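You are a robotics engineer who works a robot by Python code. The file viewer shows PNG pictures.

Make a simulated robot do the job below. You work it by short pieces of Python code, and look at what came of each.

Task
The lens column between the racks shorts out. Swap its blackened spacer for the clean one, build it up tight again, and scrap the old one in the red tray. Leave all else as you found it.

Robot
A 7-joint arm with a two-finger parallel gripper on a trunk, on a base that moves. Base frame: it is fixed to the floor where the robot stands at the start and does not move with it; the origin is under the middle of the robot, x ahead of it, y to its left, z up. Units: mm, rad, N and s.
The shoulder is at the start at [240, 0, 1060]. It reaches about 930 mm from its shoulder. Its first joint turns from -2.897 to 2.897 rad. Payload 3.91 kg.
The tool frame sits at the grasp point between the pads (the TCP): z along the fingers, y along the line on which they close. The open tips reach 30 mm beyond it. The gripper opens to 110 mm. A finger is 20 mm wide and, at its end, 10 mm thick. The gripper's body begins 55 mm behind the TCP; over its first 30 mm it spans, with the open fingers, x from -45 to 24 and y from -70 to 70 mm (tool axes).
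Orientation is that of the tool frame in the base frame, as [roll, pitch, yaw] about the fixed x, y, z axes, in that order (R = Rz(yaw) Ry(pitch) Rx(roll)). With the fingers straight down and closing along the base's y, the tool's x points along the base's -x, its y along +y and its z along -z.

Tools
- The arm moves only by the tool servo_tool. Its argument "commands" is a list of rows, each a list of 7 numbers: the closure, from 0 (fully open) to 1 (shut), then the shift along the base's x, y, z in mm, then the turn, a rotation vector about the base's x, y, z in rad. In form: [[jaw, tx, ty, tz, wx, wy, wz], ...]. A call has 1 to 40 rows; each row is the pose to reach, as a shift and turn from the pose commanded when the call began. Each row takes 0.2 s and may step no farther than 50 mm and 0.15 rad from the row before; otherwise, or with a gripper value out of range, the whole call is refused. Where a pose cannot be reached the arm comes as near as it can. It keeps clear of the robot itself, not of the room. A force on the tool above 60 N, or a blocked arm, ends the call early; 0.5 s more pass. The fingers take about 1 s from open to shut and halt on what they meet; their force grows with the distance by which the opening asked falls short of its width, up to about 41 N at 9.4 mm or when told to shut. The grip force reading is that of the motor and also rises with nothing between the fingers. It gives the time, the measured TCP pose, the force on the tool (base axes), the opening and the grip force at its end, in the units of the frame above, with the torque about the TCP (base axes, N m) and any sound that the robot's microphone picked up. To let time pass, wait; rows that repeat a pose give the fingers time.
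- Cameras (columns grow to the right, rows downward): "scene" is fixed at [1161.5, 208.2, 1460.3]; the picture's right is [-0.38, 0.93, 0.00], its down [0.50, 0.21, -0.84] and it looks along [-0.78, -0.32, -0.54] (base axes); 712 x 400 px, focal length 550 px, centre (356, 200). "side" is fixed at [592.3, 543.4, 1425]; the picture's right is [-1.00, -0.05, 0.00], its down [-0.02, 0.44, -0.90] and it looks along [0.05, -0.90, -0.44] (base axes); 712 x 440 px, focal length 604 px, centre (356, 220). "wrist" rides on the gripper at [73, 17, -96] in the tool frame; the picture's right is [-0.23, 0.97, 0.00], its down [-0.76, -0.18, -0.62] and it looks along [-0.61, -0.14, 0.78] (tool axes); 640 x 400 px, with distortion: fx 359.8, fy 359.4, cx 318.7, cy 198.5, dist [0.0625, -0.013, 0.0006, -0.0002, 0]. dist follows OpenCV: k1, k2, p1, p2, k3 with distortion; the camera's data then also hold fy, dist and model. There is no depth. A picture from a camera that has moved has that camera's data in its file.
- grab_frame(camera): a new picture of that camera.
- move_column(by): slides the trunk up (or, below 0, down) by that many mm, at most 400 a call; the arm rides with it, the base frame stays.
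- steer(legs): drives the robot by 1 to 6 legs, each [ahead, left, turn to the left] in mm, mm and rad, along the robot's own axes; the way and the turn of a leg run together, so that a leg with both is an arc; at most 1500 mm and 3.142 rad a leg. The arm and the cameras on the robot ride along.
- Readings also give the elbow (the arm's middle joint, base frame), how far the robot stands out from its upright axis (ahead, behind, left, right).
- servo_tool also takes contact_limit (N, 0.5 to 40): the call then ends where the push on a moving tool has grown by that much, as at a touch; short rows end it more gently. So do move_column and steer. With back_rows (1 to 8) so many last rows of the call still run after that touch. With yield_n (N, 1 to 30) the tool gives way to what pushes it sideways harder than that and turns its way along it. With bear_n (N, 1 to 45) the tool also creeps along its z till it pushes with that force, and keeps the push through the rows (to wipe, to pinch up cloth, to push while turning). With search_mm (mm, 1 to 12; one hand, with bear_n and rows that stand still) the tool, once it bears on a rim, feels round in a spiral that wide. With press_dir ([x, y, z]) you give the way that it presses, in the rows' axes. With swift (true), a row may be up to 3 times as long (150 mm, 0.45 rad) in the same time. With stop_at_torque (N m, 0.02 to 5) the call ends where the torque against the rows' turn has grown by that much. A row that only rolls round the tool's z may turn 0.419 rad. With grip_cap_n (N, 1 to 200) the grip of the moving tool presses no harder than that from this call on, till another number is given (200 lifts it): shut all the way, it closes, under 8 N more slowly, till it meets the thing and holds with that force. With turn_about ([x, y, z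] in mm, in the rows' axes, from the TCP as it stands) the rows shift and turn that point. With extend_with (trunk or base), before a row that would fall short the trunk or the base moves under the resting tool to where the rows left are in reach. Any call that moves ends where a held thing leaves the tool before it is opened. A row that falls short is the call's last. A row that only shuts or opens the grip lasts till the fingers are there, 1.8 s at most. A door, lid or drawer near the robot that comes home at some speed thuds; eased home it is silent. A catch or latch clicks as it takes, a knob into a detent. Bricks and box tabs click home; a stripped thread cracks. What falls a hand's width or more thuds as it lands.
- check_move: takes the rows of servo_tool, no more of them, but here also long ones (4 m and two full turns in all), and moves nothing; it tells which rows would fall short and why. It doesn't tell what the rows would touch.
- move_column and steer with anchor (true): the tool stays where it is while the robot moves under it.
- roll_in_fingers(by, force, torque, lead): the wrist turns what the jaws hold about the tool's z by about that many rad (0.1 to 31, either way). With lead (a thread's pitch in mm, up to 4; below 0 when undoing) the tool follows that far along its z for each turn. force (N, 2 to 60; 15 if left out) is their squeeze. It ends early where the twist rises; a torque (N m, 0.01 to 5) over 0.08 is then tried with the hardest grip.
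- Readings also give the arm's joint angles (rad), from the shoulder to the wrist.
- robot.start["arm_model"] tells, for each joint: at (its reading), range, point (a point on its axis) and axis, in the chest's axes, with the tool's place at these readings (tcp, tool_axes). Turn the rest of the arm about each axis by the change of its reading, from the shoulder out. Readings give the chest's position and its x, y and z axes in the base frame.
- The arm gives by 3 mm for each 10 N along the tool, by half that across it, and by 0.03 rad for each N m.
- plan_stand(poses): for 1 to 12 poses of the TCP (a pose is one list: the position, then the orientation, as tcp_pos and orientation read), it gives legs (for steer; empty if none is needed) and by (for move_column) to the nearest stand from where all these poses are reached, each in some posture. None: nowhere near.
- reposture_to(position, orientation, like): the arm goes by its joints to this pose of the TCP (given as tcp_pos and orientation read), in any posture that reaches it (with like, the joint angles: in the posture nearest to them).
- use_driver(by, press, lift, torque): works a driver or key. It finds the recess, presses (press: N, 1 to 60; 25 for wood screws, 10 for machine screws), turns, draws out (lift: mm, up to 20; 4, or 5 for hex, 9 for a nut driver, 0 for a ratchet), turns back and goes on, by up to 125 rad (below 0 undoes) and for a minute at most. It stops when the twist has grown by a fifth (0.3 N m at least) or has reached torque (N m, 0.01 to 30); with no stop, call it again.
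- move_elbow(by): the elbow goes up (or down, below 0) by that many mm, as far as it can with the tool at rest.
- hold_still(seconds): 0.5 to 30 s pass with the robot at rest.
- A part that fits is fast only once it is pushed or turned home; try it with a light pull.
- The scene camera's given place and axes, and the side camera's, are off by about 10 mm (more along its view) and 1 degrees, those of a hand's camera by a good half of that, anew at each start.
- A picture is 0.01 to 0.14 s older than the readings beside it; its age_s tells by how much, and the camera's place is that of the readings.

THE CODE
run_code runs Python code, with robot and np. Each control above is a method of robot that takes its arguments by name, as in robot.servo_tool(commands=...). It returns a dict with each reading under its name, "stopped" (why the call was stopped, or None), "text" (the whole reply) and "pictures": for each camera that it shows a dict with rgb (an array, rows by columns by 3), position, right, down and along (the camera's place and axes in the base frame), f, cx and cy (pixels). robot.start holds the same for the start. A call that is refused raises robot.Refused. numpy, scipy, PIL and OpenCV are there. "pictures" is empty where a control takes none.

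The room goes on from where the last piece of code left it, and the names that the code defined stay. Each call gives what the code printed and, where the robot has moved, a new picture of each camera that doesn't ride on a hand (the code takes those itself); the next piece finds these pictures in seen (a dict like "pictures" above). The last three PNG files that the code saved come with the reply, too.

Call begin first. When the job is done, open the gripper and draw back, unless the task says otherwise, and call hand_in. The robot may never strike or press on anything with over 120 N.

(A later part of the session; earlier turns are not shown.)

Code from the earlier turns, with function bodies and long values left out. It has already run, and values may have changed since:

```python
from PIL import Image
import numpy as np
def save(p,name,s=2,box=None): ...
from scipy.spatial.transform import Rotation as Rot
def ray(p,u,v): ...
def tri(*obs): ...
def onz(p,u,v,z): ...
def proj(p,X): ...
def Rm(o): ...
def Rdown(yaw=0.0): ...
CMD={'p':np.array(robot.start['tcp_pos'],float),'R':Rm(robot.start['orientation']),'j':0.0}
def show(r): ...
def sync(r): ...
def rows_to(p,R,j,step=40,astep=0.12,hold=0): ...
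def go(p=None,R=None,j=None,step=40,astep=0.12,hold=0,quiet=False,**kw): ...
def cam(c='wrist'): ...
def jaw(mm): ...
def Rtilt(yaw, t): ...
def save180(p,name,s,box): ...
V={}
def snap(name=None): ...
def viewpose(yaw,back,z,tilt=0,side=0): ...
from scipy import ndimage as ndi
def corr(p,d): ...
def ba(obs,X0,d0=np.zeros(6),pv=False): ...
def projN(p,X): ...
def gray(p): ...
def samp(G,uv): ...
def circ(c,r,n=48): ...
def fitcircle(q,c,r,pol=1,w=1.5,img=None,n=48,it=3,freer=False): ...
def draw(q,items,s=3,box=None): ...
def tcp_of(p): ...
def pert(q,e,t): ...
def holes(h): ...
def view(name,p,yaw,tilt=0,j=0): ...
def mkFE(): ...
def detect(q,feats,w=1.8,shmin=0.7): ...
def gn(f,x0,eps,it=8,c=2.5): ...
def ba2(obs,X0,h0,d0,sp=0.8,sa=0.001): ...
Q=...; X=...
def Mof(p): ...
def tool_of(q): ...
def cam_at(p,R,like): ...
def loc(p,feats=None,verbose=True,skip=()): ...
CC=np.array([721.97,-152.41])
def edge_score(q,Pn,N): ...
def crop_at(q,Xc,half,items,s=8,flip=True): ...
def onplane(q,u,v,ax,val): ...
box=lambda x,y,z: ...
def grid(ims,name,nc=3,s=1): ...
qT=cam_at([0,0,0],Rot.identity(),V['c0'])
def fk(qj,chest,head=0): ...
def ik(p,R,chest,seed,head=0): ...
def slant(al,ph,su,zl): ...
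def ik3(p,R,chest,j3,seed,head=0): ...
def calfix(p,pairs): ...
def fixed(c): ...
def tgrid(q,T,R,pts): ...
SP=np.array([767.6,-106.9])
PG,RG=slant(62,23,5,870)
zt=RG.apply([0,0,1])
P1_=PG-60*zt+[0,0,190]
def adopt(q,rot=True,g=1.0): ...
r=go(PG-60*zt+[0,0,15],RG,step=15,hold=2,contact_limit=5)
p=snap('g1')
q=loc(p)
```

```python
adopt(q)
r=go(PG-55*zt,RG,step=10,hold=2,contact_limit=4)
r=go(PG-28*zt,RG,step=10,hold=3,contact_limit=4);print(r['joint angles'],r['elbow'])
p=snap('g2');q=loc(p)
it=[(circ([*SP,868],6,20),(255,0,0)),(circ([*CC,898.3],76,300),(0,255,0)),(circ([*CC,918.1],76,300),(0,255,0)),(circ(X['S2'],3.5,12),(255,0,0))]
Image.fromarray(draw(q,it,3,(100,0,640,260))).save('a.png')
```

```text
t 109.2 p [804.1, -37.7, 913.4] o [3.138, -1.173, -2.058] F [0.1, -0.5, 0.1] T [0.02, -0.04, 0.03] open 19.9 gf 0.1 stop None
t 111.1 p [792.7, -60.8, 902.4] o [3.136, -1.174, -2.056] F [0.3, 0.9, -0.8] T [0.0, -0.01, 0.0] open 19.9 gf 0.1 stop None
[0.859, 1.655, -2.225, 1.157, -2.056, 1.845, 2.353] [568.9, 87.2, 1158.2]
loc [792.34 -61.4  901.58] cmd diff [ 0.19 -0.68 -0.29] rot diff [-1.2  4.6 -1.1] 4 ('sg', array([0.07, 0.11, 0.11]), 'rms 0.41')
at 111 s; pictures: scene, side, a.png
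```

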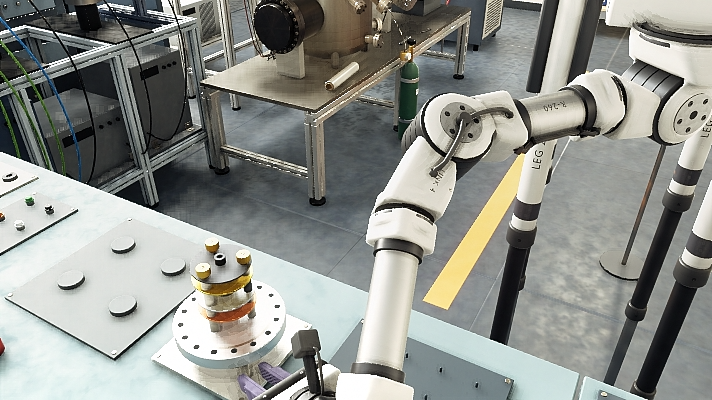

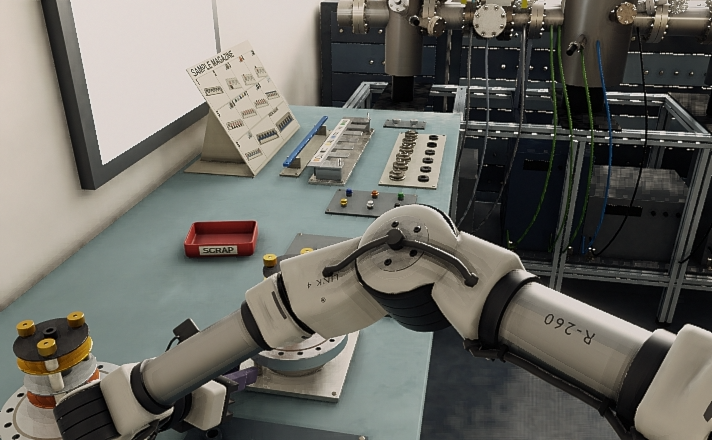

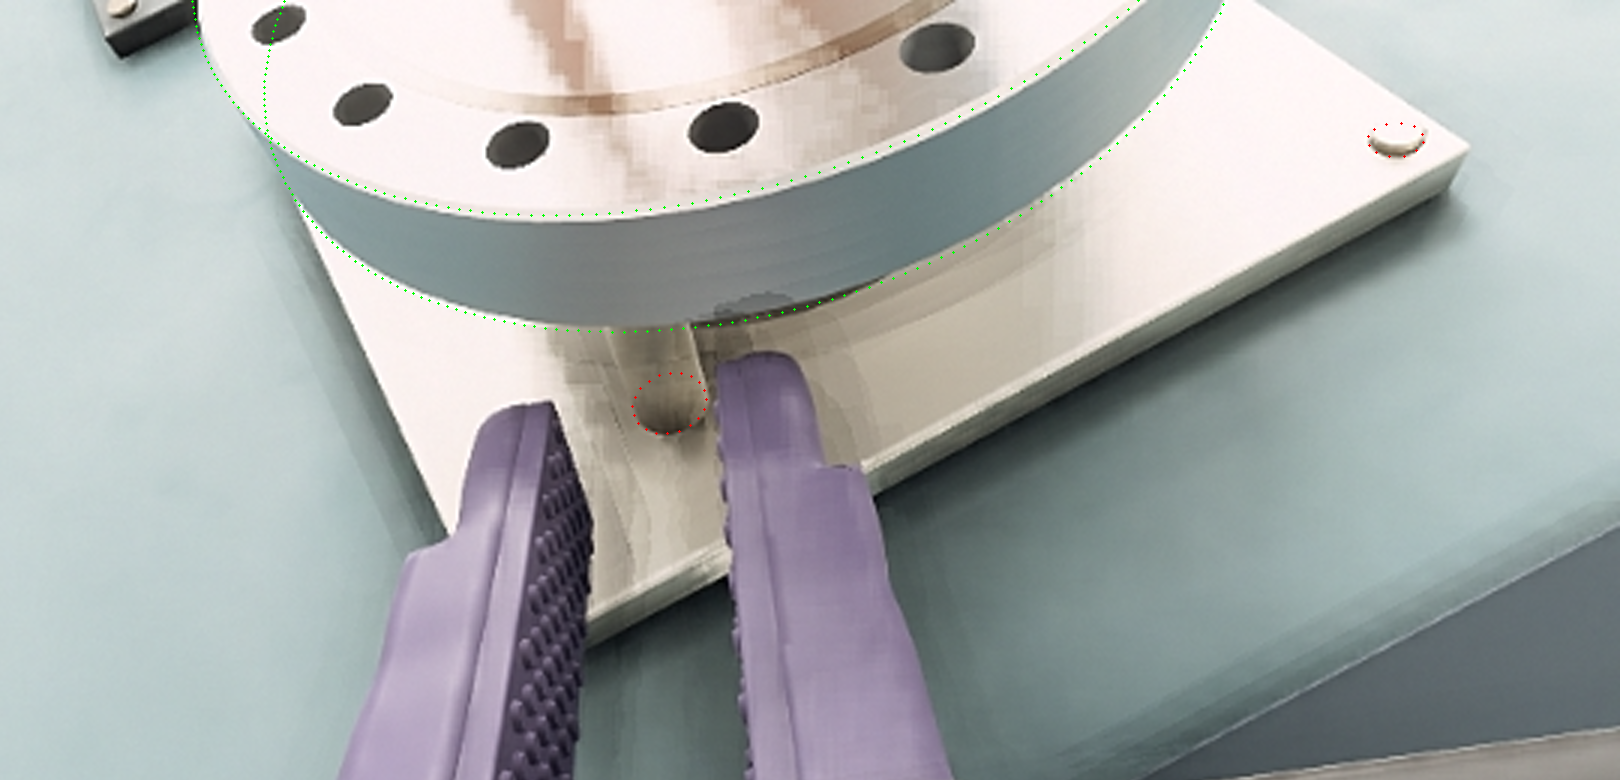

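```python
adopt(q,rot=False,g=0.7)
r=go(PG-8*zt,RG,step=4,hold=1,contact_limit=3)
if not r['stopped']: r=go(PG,RG,step=2,hold=3,contact_limit=3)
print(r['text'])
p=snap('g3');q=loc(p)
Image.fromarray(draw(q,it,3,(100,0,640,260))).save('a.png')
```

```text
t 112.7 p [784.2, -74.3, 893.4] o [3.139, -1.172, -2.058] F [-1.1, 0.2, 0.0] T [-0.03, -0.01, 0.01] open 19.9 gf 0.1 stop None
t 114.3 p [781.6, -82.2, 889.8] o [3.136, -1.174, -2.055] F [-0.6, 0.6, -0.4] T [0.01, 0.01, -0.01] open 19.9 gf 0.0 stop None
clock: 114.3
tcp_pos: [781.6, -82.2, 889.8]
orientation: [3.136, -1.174, -2.055]
contact_force: [-0.6, 0.6, -0.4]
mean force: [-0.13, -0.3, 0.47]
ft_torque: [0.01, 0.01, -0.01]
opening: 19.9
gripper_force: 0.0
joint angles: [0.892, 1.642, -2.246, 1.155, -2.075, 1.805, 2.351]
elbow: [559.0, 81.1, 1153.8]
joints allow a turn about the tool's z of: [0.698, -5.411]
trunk travel left (down, up): [-664.0, 18.0]
robot x, y, heading: [70.7, 346.8, -0.006]
stands out: [860.0, 340.0, 340.0, 462.0]
chest position: [212.2, 347.5, 1149.2]
chest axes: [[1.0, -0.0058, 0.0], [0.0058, 1.0, 0.0], [0.0, 0.0, 1.0]]
loc [779.52 -82.63 890.39] cmd diff [-0.53  0.85 -0.54] rot diff [-1.4  3.7 -0.2] 6 ('sg', array([0.05, 0.07, 0.07]), 'rms 0.53')
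at 114 s; pictures: scene, side, a.png
```

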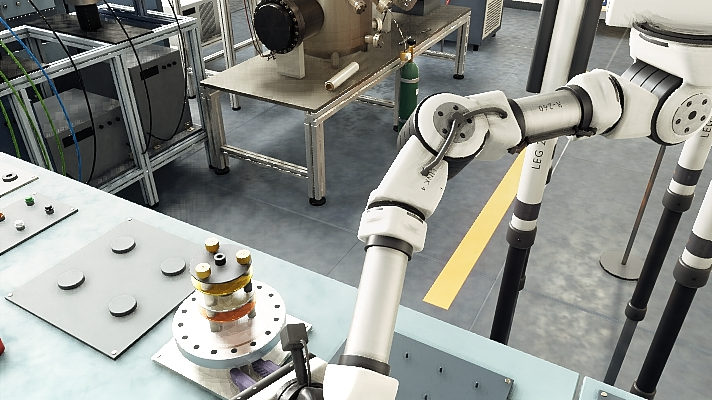

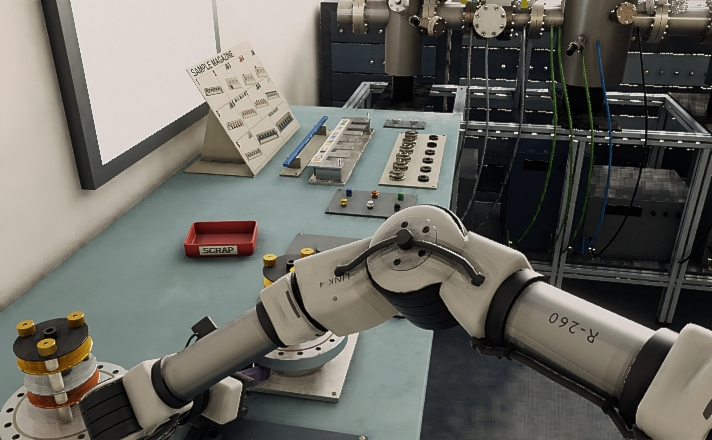

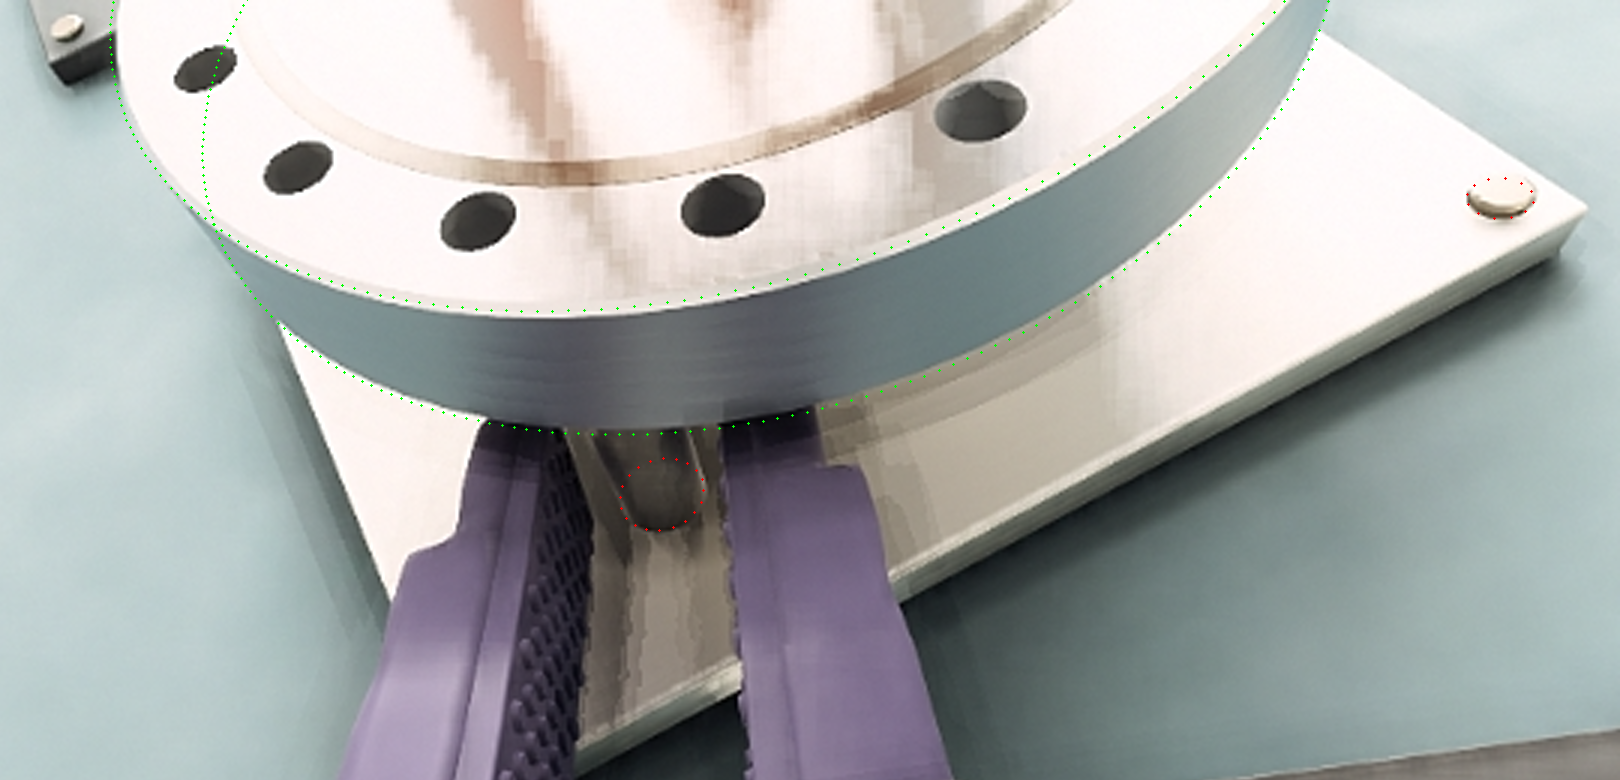

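```python
adopt(q,rot=False)
u62=np.array([np.cos(np.radians(62)),np.sin(np.radians(62)),0])
r=go(PG-2*u62+[0,0,-0.5],RG,step=1,hold=3,contact_limit=2.5)
q=loc(snap())
r=go(j=1.0,hold=6,grip_cap_n=12);print(r['text'])
p=snap('g4');q=loc(p)
Image.fromarray(draw(q,it,3,(100,0,640,260))).save('a.png')
```

```text
t 115.7 p [780.6, -84.1, 891.9] o [3.136, -1.174, -2.055] F [0.1, 0.6, 0.1] T [0.0, 0.0, 0.01] open 19.9 gf 0.1 stop None
loc [779.36 -84.87 891.54] cmd diff [0.25 0.38 1.11] rot diff [-0.7  2.9 -1.5] 5 ('sg', array([0.05, 0.07, 0.07]), 'rms 0.64')
t 118.1 p [780.6, -84.1, 891.9] o [3.136, -1.174, -2.055] F [0.2, -0.2, -0.3] T [0.01, 0.0, -0.01] open 10.4 gf 16.6 stop None
clock: 118.1
tcp_pos: [780.6, -84.1, 891.9]
orientation: [3.136, -1.174, -2.055]
contact_force: [0.2, -0.2, -0.3]
mean force: [0.13, 0.1, 0.2]
ft_torque: [0.01, 0.0, -0.01]
opening: 10.4
gripper_force: 16.6
joint angles: [0.895, 1.644, -2.246, 1.154, -2.075, 1.803, 2.346]
elbow: [557.3, 82.7, 1153.5]
joints allow a turn about the tool's z of: [0.698, -5.411]
trunk travel left (down, up): [-664.0, 18.0]
robot x, y, heading: [70.7, 346.8, -0.006]
stands out: [860.0, 340.0, 340.0, 462.0]
chest position: [212.1, 347.5, 1149.2]
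chest axes: [[1.0, -0.0058, 0.0], [0.0058, 1.0, 0.0], [0.0, 0.0, 1.0]]
loc [779.37 -84.85 891.57] cmd diff [0.26 0.4  1.14] rot diff [-0.8  2.8 -1.5] 5 ('sg', array([0.05, 0.07, 0.07]), 'rms 0.63')
at 118 s; pictures: scene, side, a.png
```

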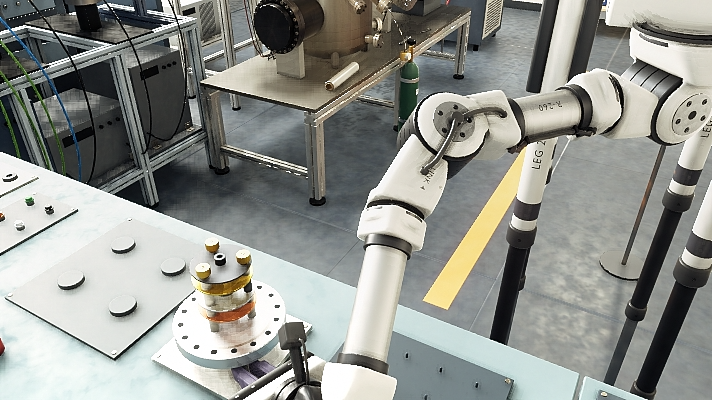

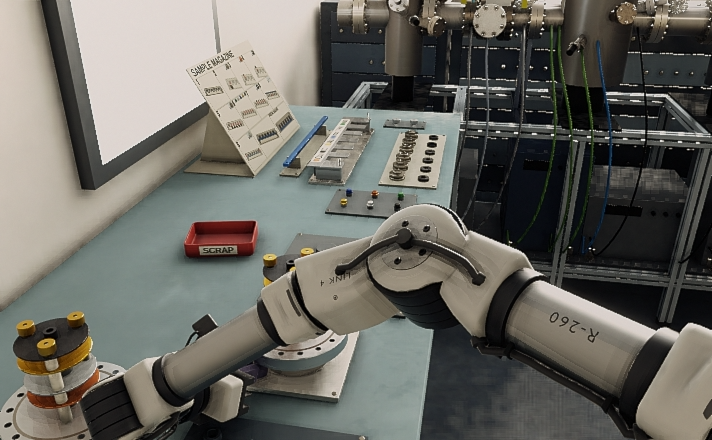

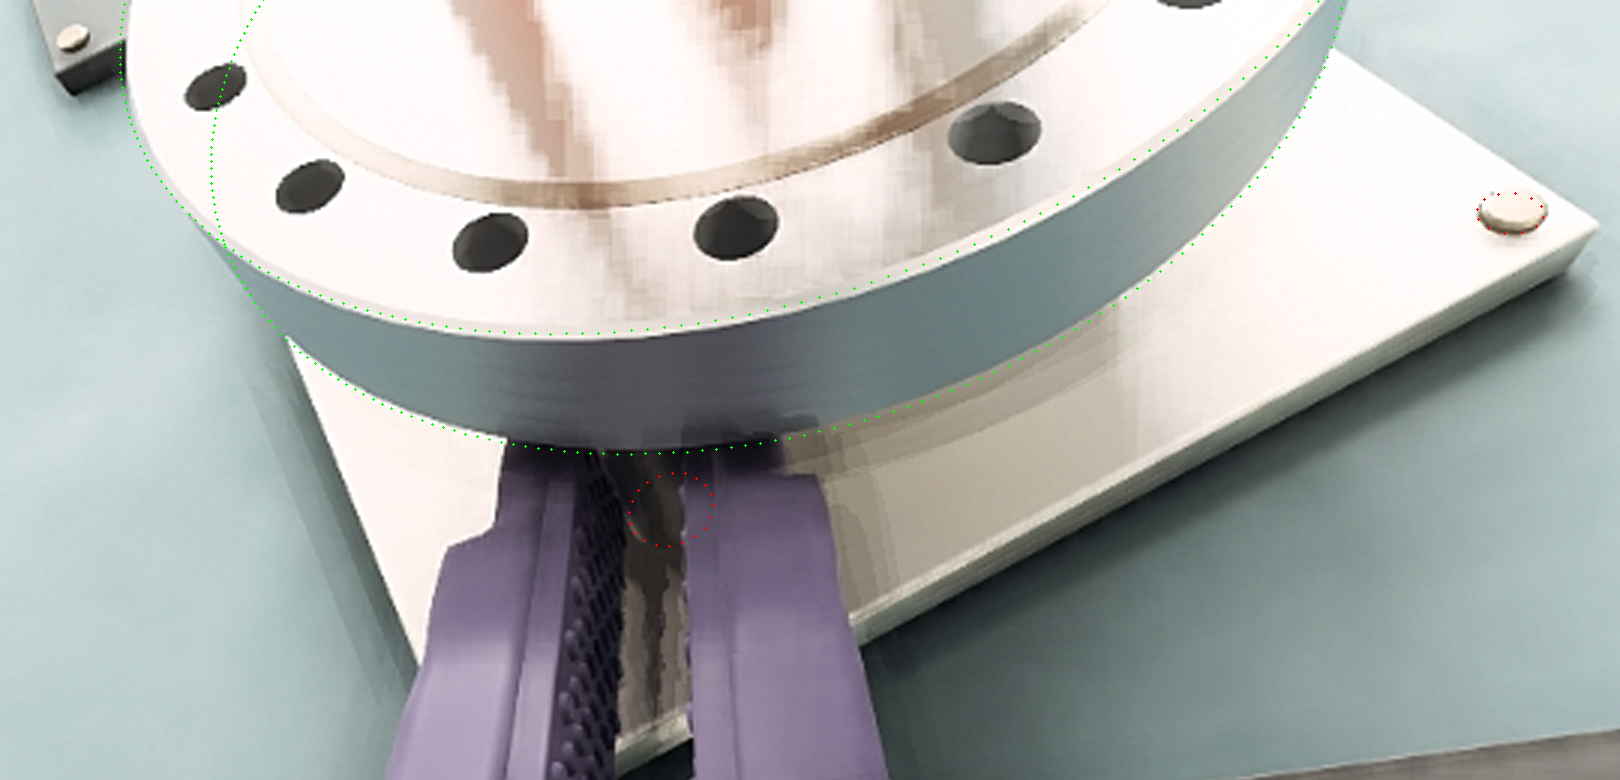

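```python
u75=np.array([np.cos(np.radians(75)),np.sin(np.radians(75)),0]);P0=CMD['p'].copy()
r=go(P0+4*u75+[0,0,1.0],step=1.5,contact_limit=4)
if not r['stopped']: r=go(P0+25*u75+[0,0,2],step=4,hold=2,contact_limit=4)
p=snap('g5');q=loc(p)
Image.fromarray(draw(q,it,3,(100,0,640,260))).save('a.png')
```

```text
t 119.2 p [783.4, -78.9, 892.6] o [3.138, -1.169, -2.056] F [-0.9, 0.3, 0.1] T [0.03, -0.01, -0.02] open 10.4 gf 16.5 stop None
OFF! clock: 119.2
tcp_pos: [783.4, -78.9, 892.6]
orientation: [3.138, -1.169, -2.056]
contact_force: [-0.9, 0.3, 0.1]
ft_torque: [0.03, -0.01, -0.02]
opening: 10.4
gripper_force: 16.5
joint angles: [0.89, 1.646, -2.243, 1.159, -2.072, 1.812, 2.351]
elbow: [557.4, 83.1, 1154.2]
joints allow a turn about the tool's z of: [0.698, -5.411]
trunk travel left (down, up): [-664.0, 18.0]
robot x, y, heading: [70.7, 346.8, -0.006]
stands out: [861.0, 340.0, 340.0, 457.0]
chest position: [212.2, 347.5, 1149.2]
chest axes: [[1.0, -0.0058, 0.0], [0.0058, 1.0, 0.0], [0.0, 0.0, 1.0]]
clock: 121.3
tcp_pos: [786.4, -59.6, 894.0]
orientation: [3.136, -1.17, -2.054]
contact_force: [0.1, -0.2, 0.8]
mean force: [-0.76, -0.06, 2.01]
ft_torque: [0.05, -0.07, 0.02]
opening: 10.4
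gripper_force: 17.2
joint angles: [0.871, 1.648, -2.231, 1.178, -2.058, 1.841, 2.374]
elbow: [565.4, 85.8, 1156.9]
joints allow a turn about the tool's z of: [0.698, -5.411]
trunk travel left (down, up): [-664.0, 18.0]
robot x, y, heading: [70.7, 346.8, -0.006]
stands out: [867.0, 340.0, 340.0, 438.0]
chest position: [212.1, 347.6, 1149.2]
chest axes: [[1.0, -0.0057, 0.0], [0.0057, 1.0, 0.0], [0.0, 0.0, 1.0]]
stopped in row 8: the force on the tool changed by as much as was asked; the commanded pose now lies on the row's line, as far along as the tool got
loc [785.99 -61.04 893.58] cmd diff [-0.41 -1.44 -0.42] rot diff [ 0.5 -1.2  0.3] 3 ('sg', array([0.08, 0.2 , 0.15]), 'rms 0.49')
at 121 s; pictures: scene, side, a.png
```

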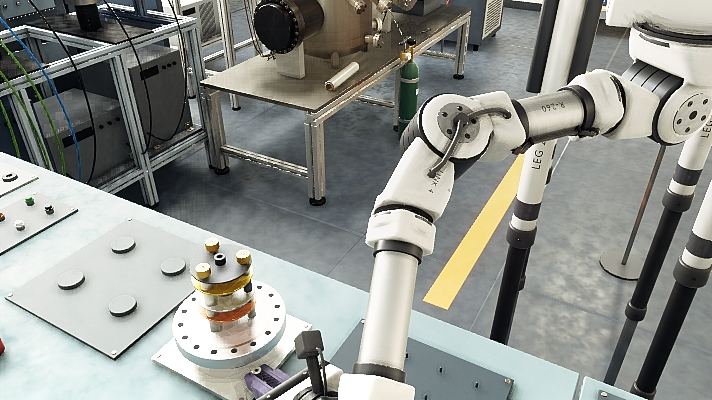

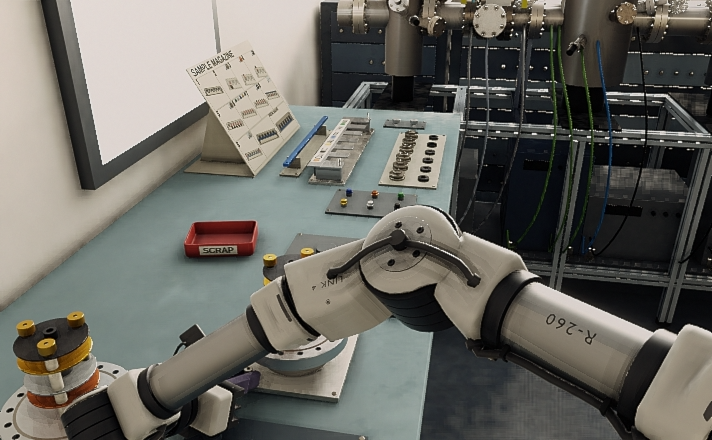

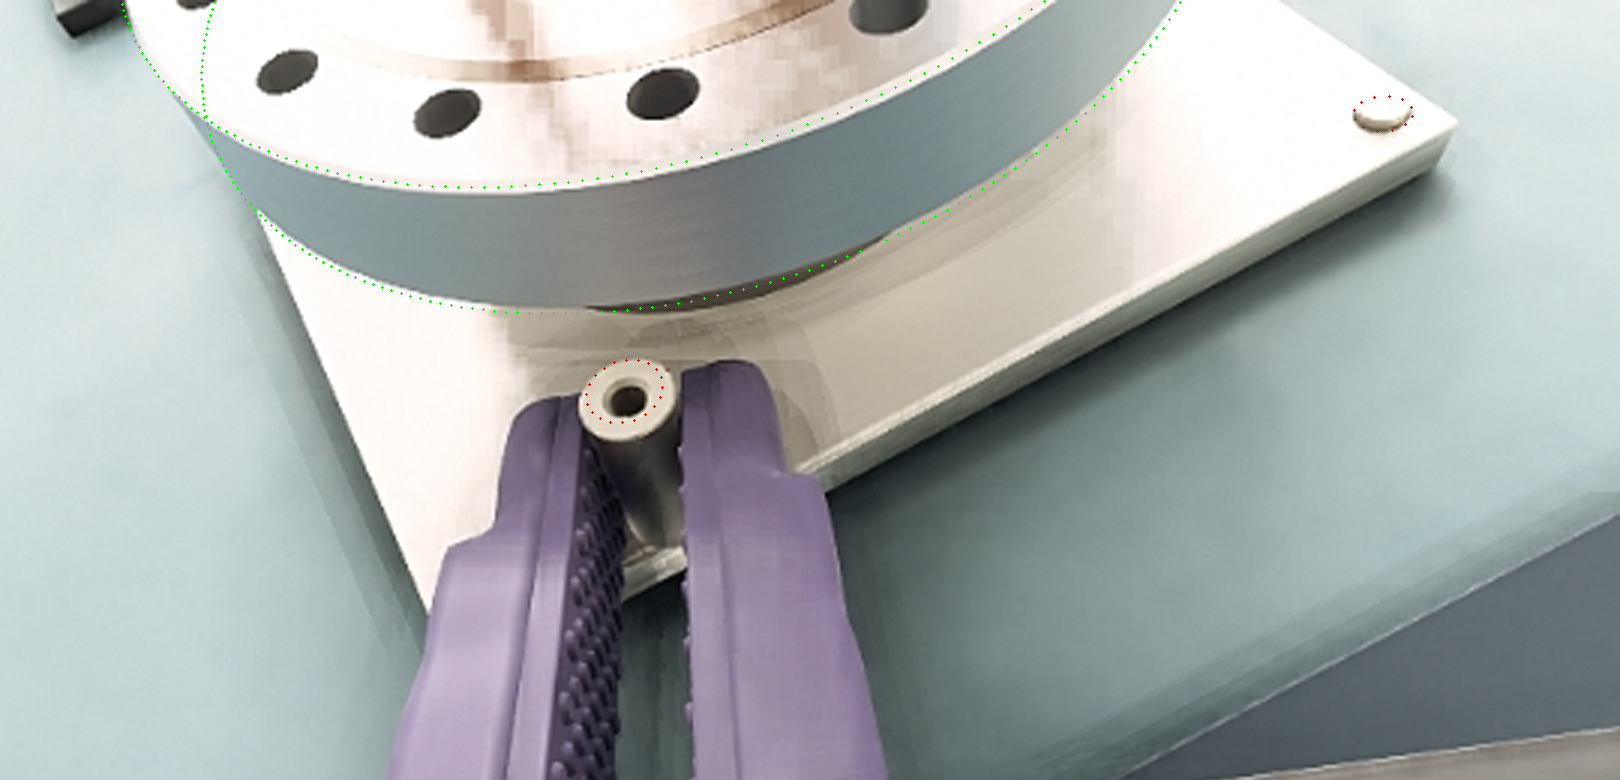

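```python
adopt(q)
r=go(CMD['p']+[0,0,12],step=4,contact_limit=4)
r=go(CMD['p']+[0,5,50],step=15,hold=2,contact_limit=4)
p=snap('g6');q=loc(p)
th=np.radians(-7.7);ex=np.array([np.cos(th),np.sin(th)]);ey=np.array([-np.sin(th),np.cos(th)])
PIN={(i,j):X['K'][:2]+50*(i-3)*ex+50*j*ey for i in range(4) for j in range(4)}
ims=[]
for v,ij in[('d3',(0,0)),('d3',(1,1)),('d3',(0,2)),('d4',(0,0)),('d4',(0,2)),('d4',(1,0)),('d2',(0,0)),('w1',(0,3))]:
    c=PIN[ij];it2=[(circ([*c,866.5],1.6,8),(255,0,0)),(circ([*c,874.5],1.6,8),(0,255,0))]
    qq=dict(Q[v]);qq['rgb']=np.clip(qq['rgb']*1.8,0,255).astype(np.uint8)
    ims.append(crop_at(qq,[*c,871],16,it2,14))
grid(ims,'a.png',4)
```

```text
t 122.5 p [788.7, -61.6, 905.7] o [3.137, -1.173, -2.058] F [-0.1, 1.0, 0.1] T [0.03, 0.02, 0.0] open 10.4 gf 17.0 stop None
t 125.0 p [786.6, -56.5, 954.9] o [3.136, -1.173, -2.055] F [-0.3, 0.8, 0.5] T [0.03, 0.02, 0.0] open 10.5 gf 9.7 stop None
loc [785.15 -56.66 955.52] cmd diff [-0.84 -0.61 -0.06] rot diff [-2.5  2.9 -1.2] 9 ('sg', array([0.08, 0.08, 0.12]), 'rms 0.45')
at 125 s; pictures: scene, side, a.png
```

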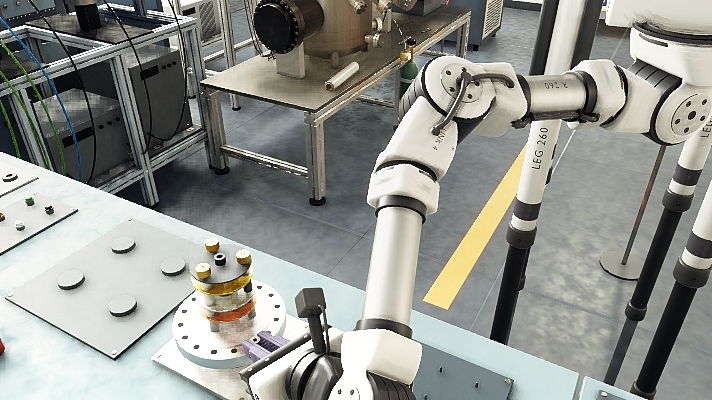

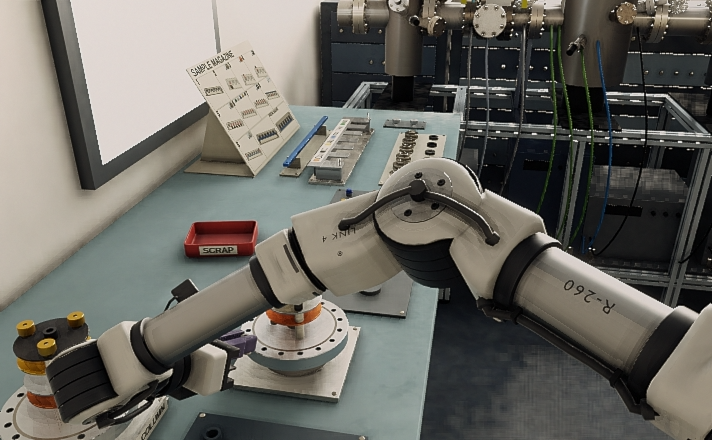

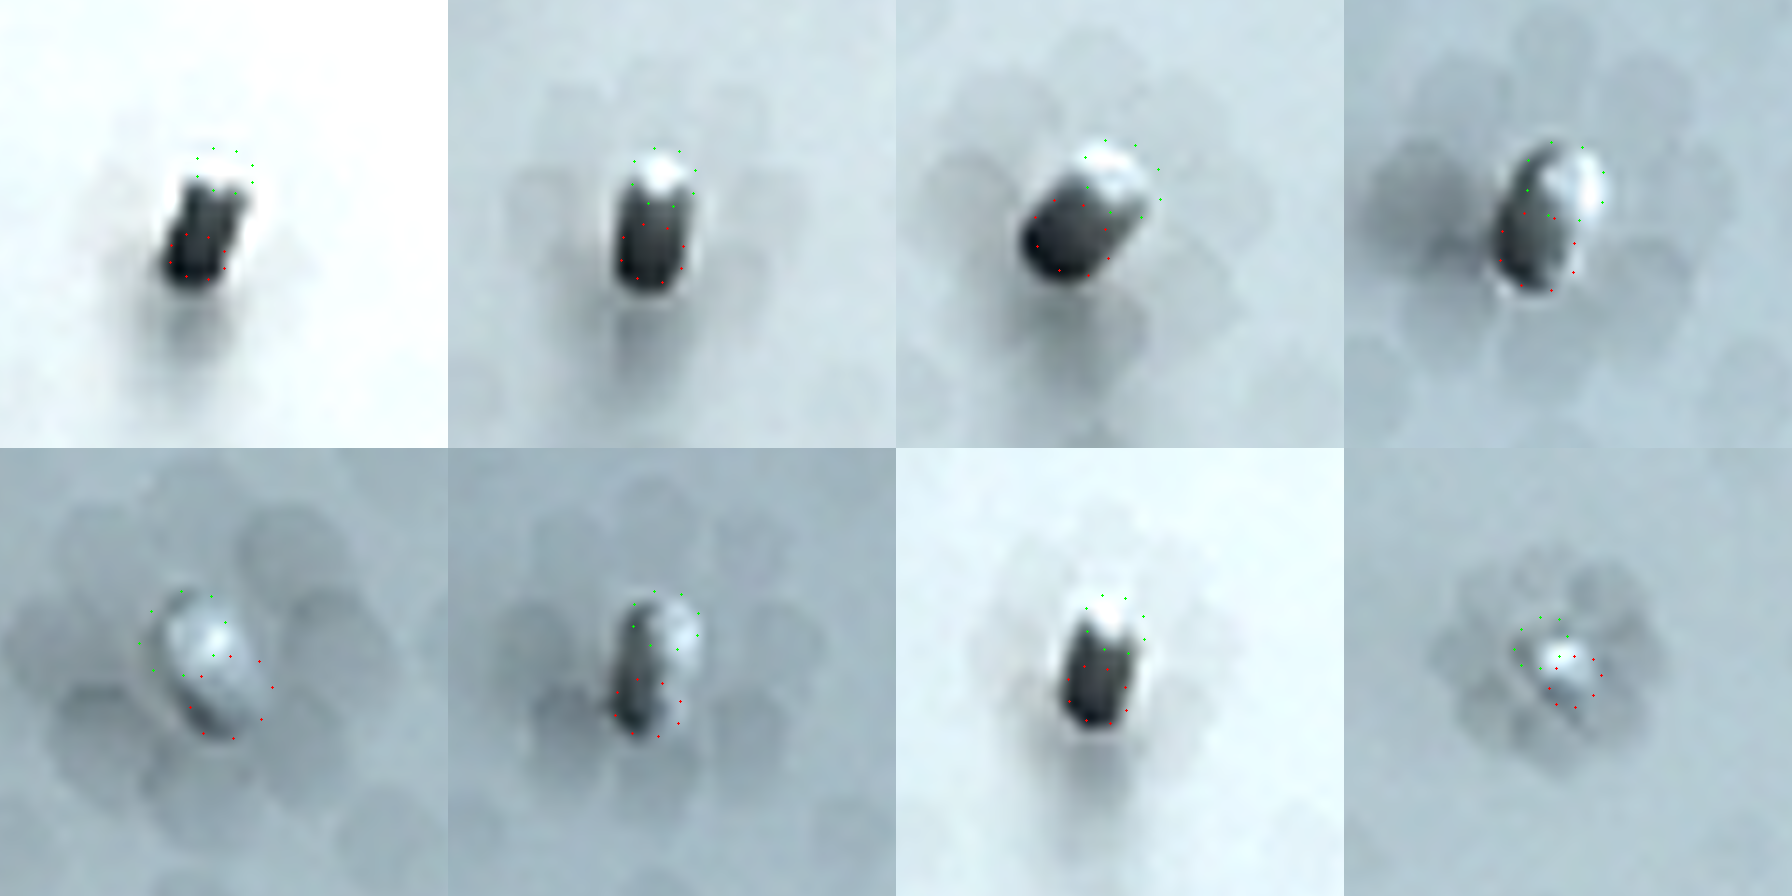

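```python
q4=loc(V['g4'],verbose=False);ztop=893.6+q['T'][2]-q4['T'][2]
c0=q['T']+q['R'].apply(q4['R'].inv().apply([*SP,893.6]-q4['T']));print(c0,ztop)
c,rr,rms,sh=fitcircle(q,c0,5.8,0,1.2);print(c,rr,rms,sh);c2=fitcircle(q,c0,3.0,0,0.8);print(c2)
HT=q['R'].inv().apply(c-q['T']);HB=q['R'].inv().apply(c-[0,0,25.6]-q['T']);print(HT,HB)
RK=np.mean([X[k][:2] for k in('R1','R2','R3','R4')],0);print(RK,X['K'][:2]-75*ex+75*ey)
RK=np.array([735.65,98.05]);PIN={(i,j):RK+50*(i-1.5)*ex+50*(j-1.5)*ey for i in range(4) for j in range(4)}
adopt(q)
RS=Rtilt(np.radians(95),np.radians(-67))
tgt=np.array([*PIN[(2,3)],866])-RS.apply(HB);print(tgt)
go(CMD['p']+[-15,20,50],step=25)
print(robot.check_move(commands=rows_to(tgt+[0,0,70],RS,1))['text'])
r=go(tgt+[0,0,70],RS,step=25,astep=0.07,hold=2);print(r['joint angles'],r['elbow'])
p=snap('g7');q=loc(p)
pit=[(circ([*c,866],1.8,8),(255,0,0)) for c in PIN.values()]
Image.fromarray(draw(q,pit+[(circ(q['T']+q['R'].apply(HT),6,16),(0,255,0))],2)).save('a.png')
```

```text
[773.4035593  -78.71577717 957.58083453] 957.551807455423
[773.30547673 -77.80108029 957.58083453] 6.241104209809629 0.17110172651425073 0.3125
(array([773.85375448, -78.6295437 , 957.58083453]), np.float64(2.3082289677463046), 0.16395512228242104, np.float64(0.4583333333333333))
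[11.29696809  0.52743748 21.53486136] [-12.2998943   0.4564798  31.4617466]
[735.77326144  98.00047666] [735.52129653  97.93355309]
[768.82306245 193.12669297 889.61519615]
t 126.0 p [771.3, -37.1, 1004.7] o [3.137, -1.171, -2.055] F [0.0, -0.9, -0.5] T [0.01, 0.02, -0.02] open 10.5 gf 9.5 stop None
every row is in reach
t 128.6 p [772.0, 193.1, 960.5] o [3.135, -1.167, -1.483] F [0.0, -0.2, -0.8] T [0.0, 0.03, -0.04] open 10.5 gf 10.5 stop None
[0.733, 1.895, -2.119, 1.965, -2.007, 1.991, 2.644] [590.2, 135.2, 1244.6]
loc [771.01 192.81 960.48] cmd diff [ 2.19 -0.32  0.86] rot diff [ 2.5  4.  -4.2] 3 ('sg', array([0.23, 0.22, 0.32]), 'rms 0.65')
at 129 s; pictures: scene, side, a.png
```

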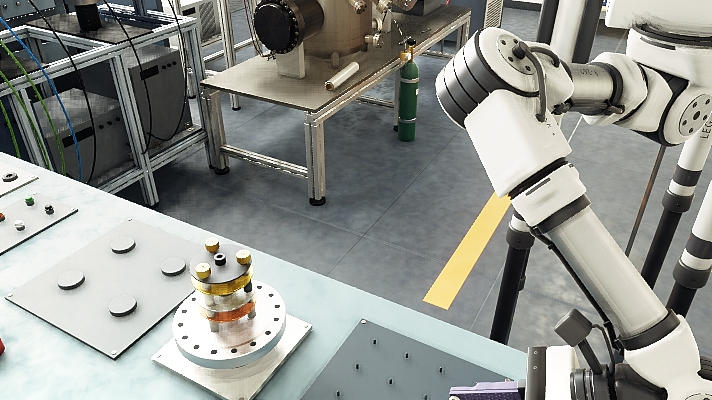

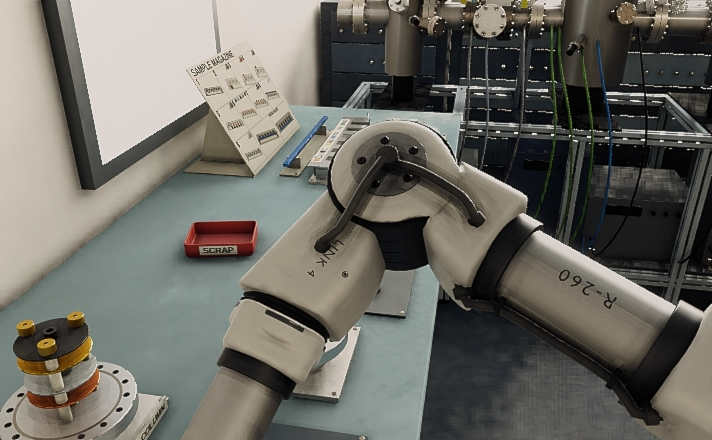

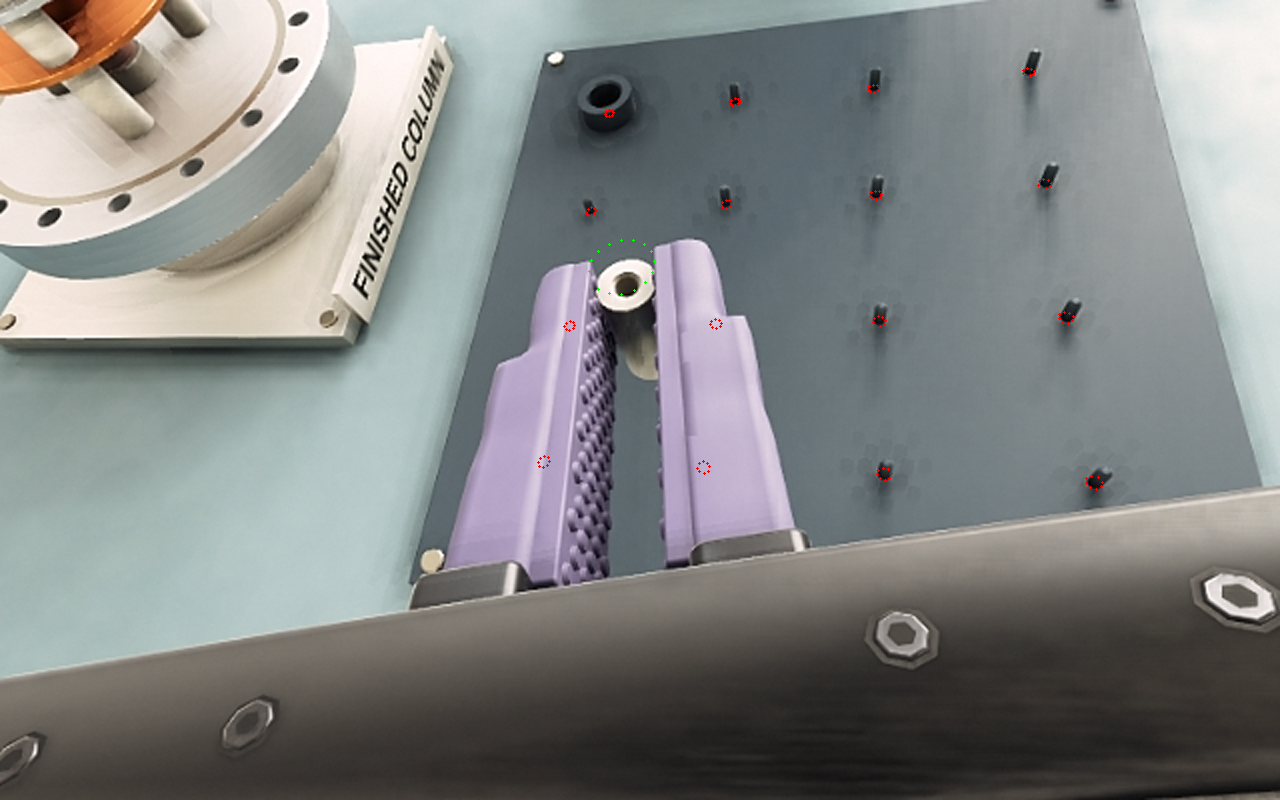

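```python
def cyl(T,R,top,bot,r=6,n=16):
    a=np.array(top)-bot;a/=np.linalg.norm(a);e1=np.cross(a,[0,1,0]);e1/=np.linalg.norm(e1);e2=np.cross(a,e1);t=np.arange(n)*2*np.pi/n
    ring=r*(np.outer(np.cos(t),e1)+np.outer(np.sin(t),e2));return T+R.apply(np.r_[top+ring,bot+ring])
HT0=q4['R'].inv().apply([*SP,893.6]-q4['T']);HB0=q4['R'].inv().apply([*SP,868]-q4['T']);print(HT0,HB0)
def tq(p): qq=dict(qT);qq['rgb']=p['rgb'];return qq
I3=Rot.identity()
grid([draw(tq(V[n]),[(cyl(0,I3,HT0,HB0),(0,255,0))],8,(280,105,350,205)) for n in('g5','g6','g7')],'a.png')
```

```text
[1.15935095e+01 1.10440889e-02 2.22360686e+01] [-11.99184732  -0.04306341  32.19036506]
at 129 s; pictures: a.png
```

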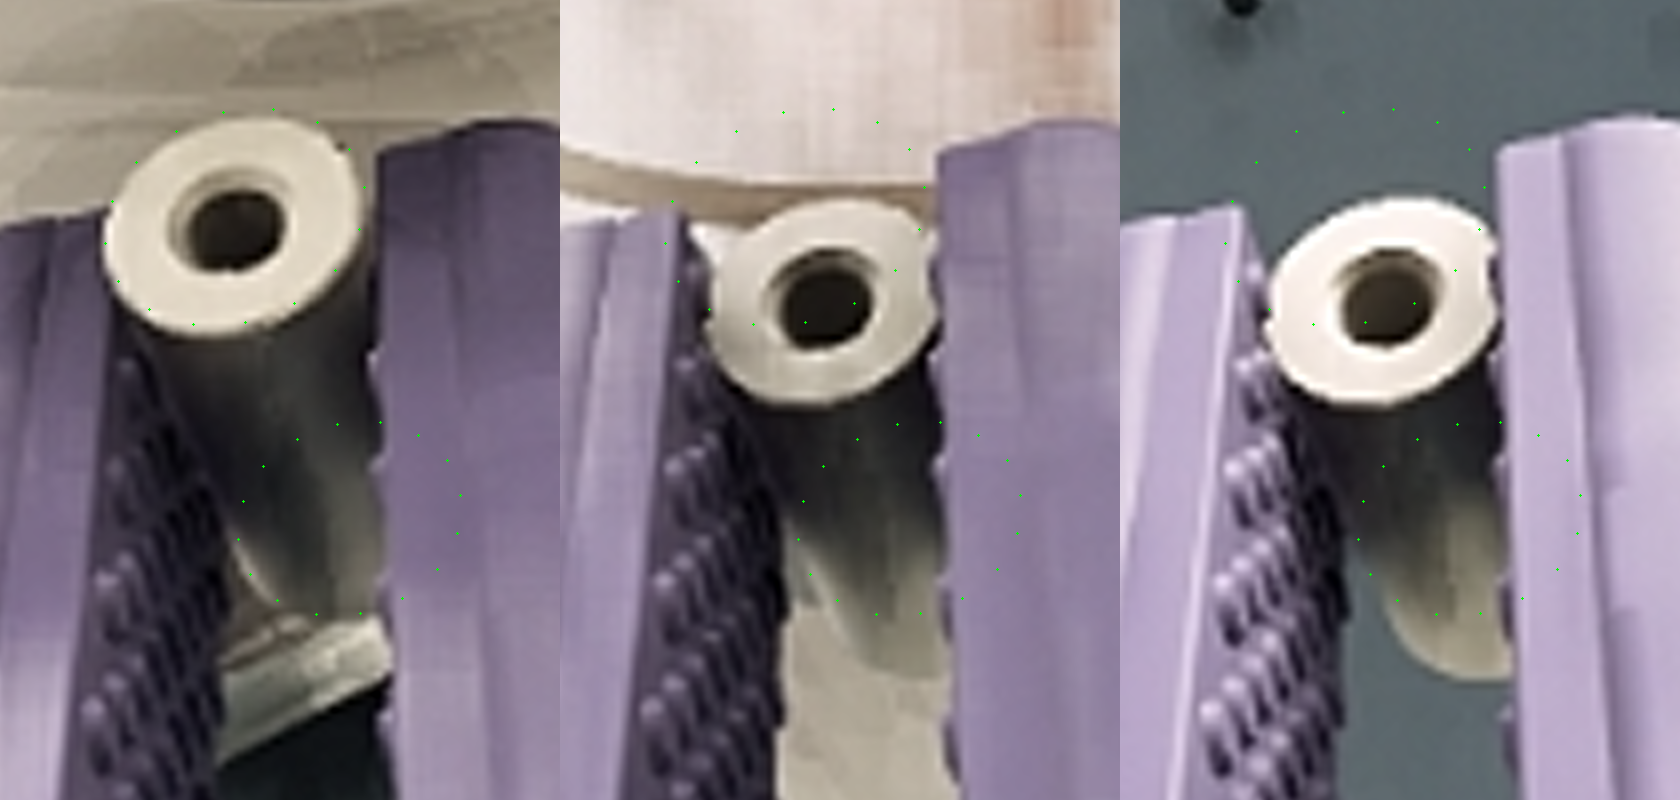

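```python
def edgefit(q,mk,x0,eps,prior,w=1.5,it=4,pol=None):
    """mk(x)-> points (n,3), outward normals (n,3). fits x so that projected points lie on colour edges"""
    x=np.array(x0,float);I=q['rgb'].astype(float)
    for k in range(it):
        Pn,N=mk(x);uv=projN(q,Pn);nv=projN(q,Pn+0.1*N)-uv
        Pt=np.gradient(uv,axis=0);nn=np.c_[Pt[:,1],-Pt[:,0]];nn/=np.linalg.norm(nn,axis=1)[:,None]+1e-9
        nv/=np.linalg.norm(nv,axis=1)[:,None];good=np.abs((nn*nv).sum(1))>0.7;nn=np.where(good[:,None],nn*np.sign((nn*nv).sum(1))[:,None],nv)
        ww=w*(1 if k==0 else 0.6);t=np.linspace(-ww,ww,25);S=uv[:,None,:]+t[None,:,None]*nn[:,None,:]
        Sv=np.stack([samp(I[...,c],S.reshape(-1,2)).reshape(len(uv),-1) for c in range(3)],2)
        g=ndi.gaussian_filter1d(Sv,1.5,axis=1,order=1,mode='nearest');g=np.linalg.norm(g,axis=2) if pol is None else pol*g.mean(2);i=g.argmax(1);st=g.max(1)
        ok=(i>0)&(i<24)&(st>0.2*np.percentile(st,75));tg=uv+t[i][:,None]*nn
        x,res,sg=gn(lambda x:np.r_[(((projN(q,mk(x)[0])-tg)*nn).sum(1)/0.4)[ok],(x-x0)/prior],x,np.array(eps),it=2,c=1.0)
    return x,sg,(np.abs(res[:ok.sum()])<1.5).sum()/len(uv),mk(x)[0]
ax0=(HT0-HB0)/25.6
def arc(c,a,r,t):
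    e1=np.cross(a,[0,1,0]);e1/=np.linalg.norm(e1);e2=np.cross(a,e1);N=np.outer(np.cos(t),e1)+np.outer(np.sin(t),e2);return c+r*N,N
def mk(x):
    a=Rot.from_euler('y',x[3]).apply(ax0);top=x[:3];t=np.linspace(0,2*np.pi,40,endpoint=False)
    A1=arc(top,a,5.85,t);A2=arc(top-25.6*a,a,5.9,np.radians(np.linspace(175,265,12)));return np.r_[A1[0],A2[0]],np.r_[A1[1],A2[1]]
ims=[]
for n,sl in(('g5',0),('g7',5)):
    x,sg,sh,pts=edgefit(tq(V[n]),mk,np.r_[HT0-sl*ax0,0],[.01,.01,.01,1e-4],np.array([3,0.3,3,0.15]),w=3.5);print(x.round(3),sg.round(3),sh)
    ims.append(draw(tq(V[n]),[(pts,(0,255,0))],8,(280,105,350,205)))
grid(ims,'a.png')
```

```text
[1.2340e+01 1.1500e-01 1.9954e+01 1.1000e-02] [0.223 0.076 0.421 0.005] 0.7884615384615384
[ 6.0160e+00 -3.3000e-02  2.4388e+01 -2.2000e-02] [0.26  0.079 0.462 0.006] 0.7692307692307693
at 129 s; pictures: a.png
```

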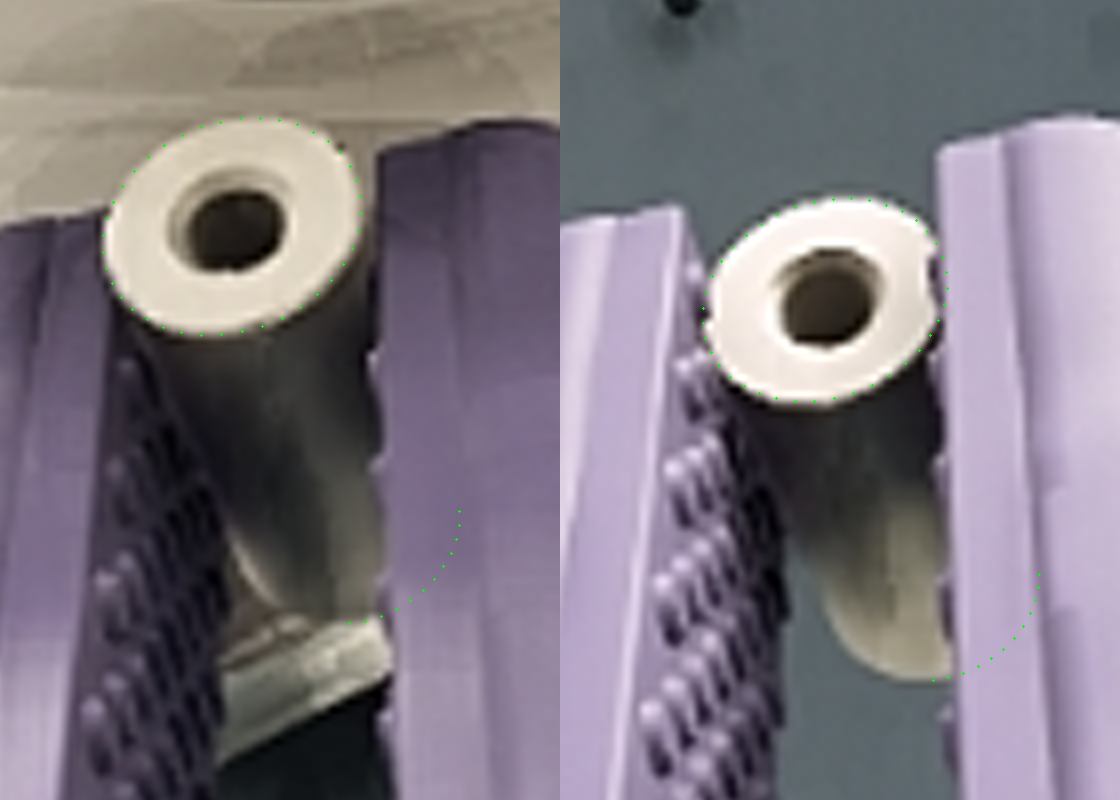

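```python
def mk(x):
    a=Rot.from_euler('y',x[3]).apply(ax0);top=x[:3];t=np.linspace(0,2*np.pi,40,endpoint=False)
    A1=arc(top,a,5.95,t);A2=arc(top-25.6*a,a,5.95,np.radians(np.linspace(105,185,16)));return np.r_[A1[0],A2[0]],np.r_[A1[1],A2[1]]
ims=[]
for n,sl in(('g5',0),('g7',6)):
    x,sg,sh,pts=edgefit(tq(V[n]),mk,np.r_[HT0-sl*ax0,0],[.01,.01,.01,1e-4],np.array([3,0.3,3,0.15]),w=3.5);print(x.round(3),sg.round(3),sh,(x[:3]-25.6*Rot.from_euler('y',x[3]).apply(ax0)).round(2))
    ims.append(draw(tq(V[n]),[(pts,(0,255,0))],8,(280,105,350,205)))
grid(ims,'a.png')
```

```text
[ 1.1572e+01 -1.0800e-01  2.1465e+01  2.0000e-03] [0.214 0.075 0.406 0.004] 0.9285714285714286 [-11.99  -0.16  31.47]
[ 5.0780e+00 -2.6200e-01  2.6099e+01 -2.4000e-02] [0.255 0.082 0.452 0.004] 0.9464285714285714 [-18.74  -0.32  35.47]
at 129 s; pictures: a.png
```

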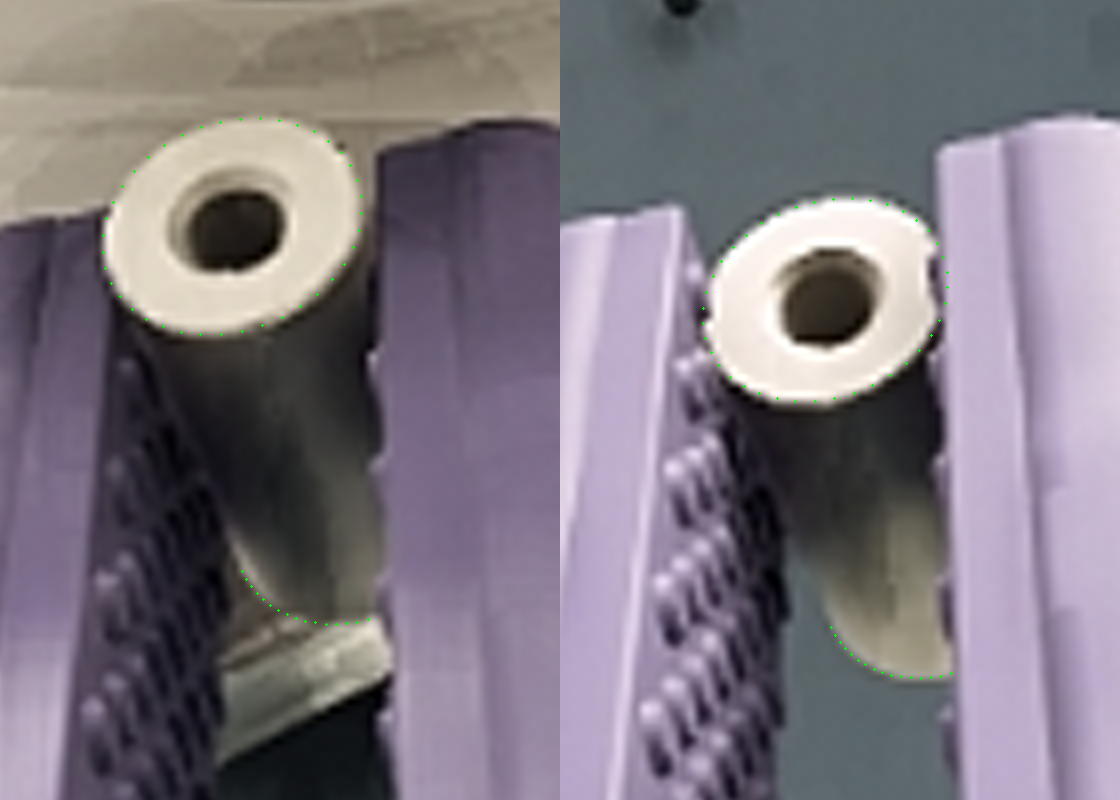

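```python
HTs=np.array([5.1,-0.2,26.5]);HBs=np.array([-18.7,-0.25,35.9]);a_=(HTs-HBs)/np.linalg.norm(HTs-HBs)
w_=np.cross(RS.apply(a_),[0,0,1]);RS2=Rot.from_rotvec(w_)*RS;print(w_)
adopt(q)
pin=PIN[(2,3)];tgt=np.array([*pin,866])-RS2.apply(HBs)
r=go(tgt+[0,0,14],RS2,step=12,hold=3,contact_limit=4);print(r['joint angles'])
p=snap('g8');q=loc(p)
def showheld(q,HT,HB,r=6,extra=[]):
    return draw(q,pit+[(cyl(q['T'],q['R'],HT,HB,r),(0,255,0))]+extra,2)
print('foot-pin',(q['T']+q['R'].apply(HBs)-[*pin,866]).round(2))
Image.fromarray(showheld(q,HTs,HBs)).save('a.png')
```

```text
[-0.02534486 -0.00025597  0.        ]
t 131.4 p [766.7, 196.1, 909.8] o [-3.127, -1.194, -1.494] F [0.2, -0.1, 0.6] T [-0.01, -0.03, -0.06] open 10.5 gf 10.3 stop None
[0.684, 1.798, -2.208, 1.927, -2.075, 1.991, 2.719]
loc [766.79 195.52 909.35] cmd diff [-1.19  0.09 -1.23] rot diff [-0.1 -6.5  3.4] 1 ('sg', array([0.49, 0.32, 0.62]), 'rms 0.33')
foot-pin [-0.9   0.1  12.79]
at 131 s; pictures: scene, side, a.png
```

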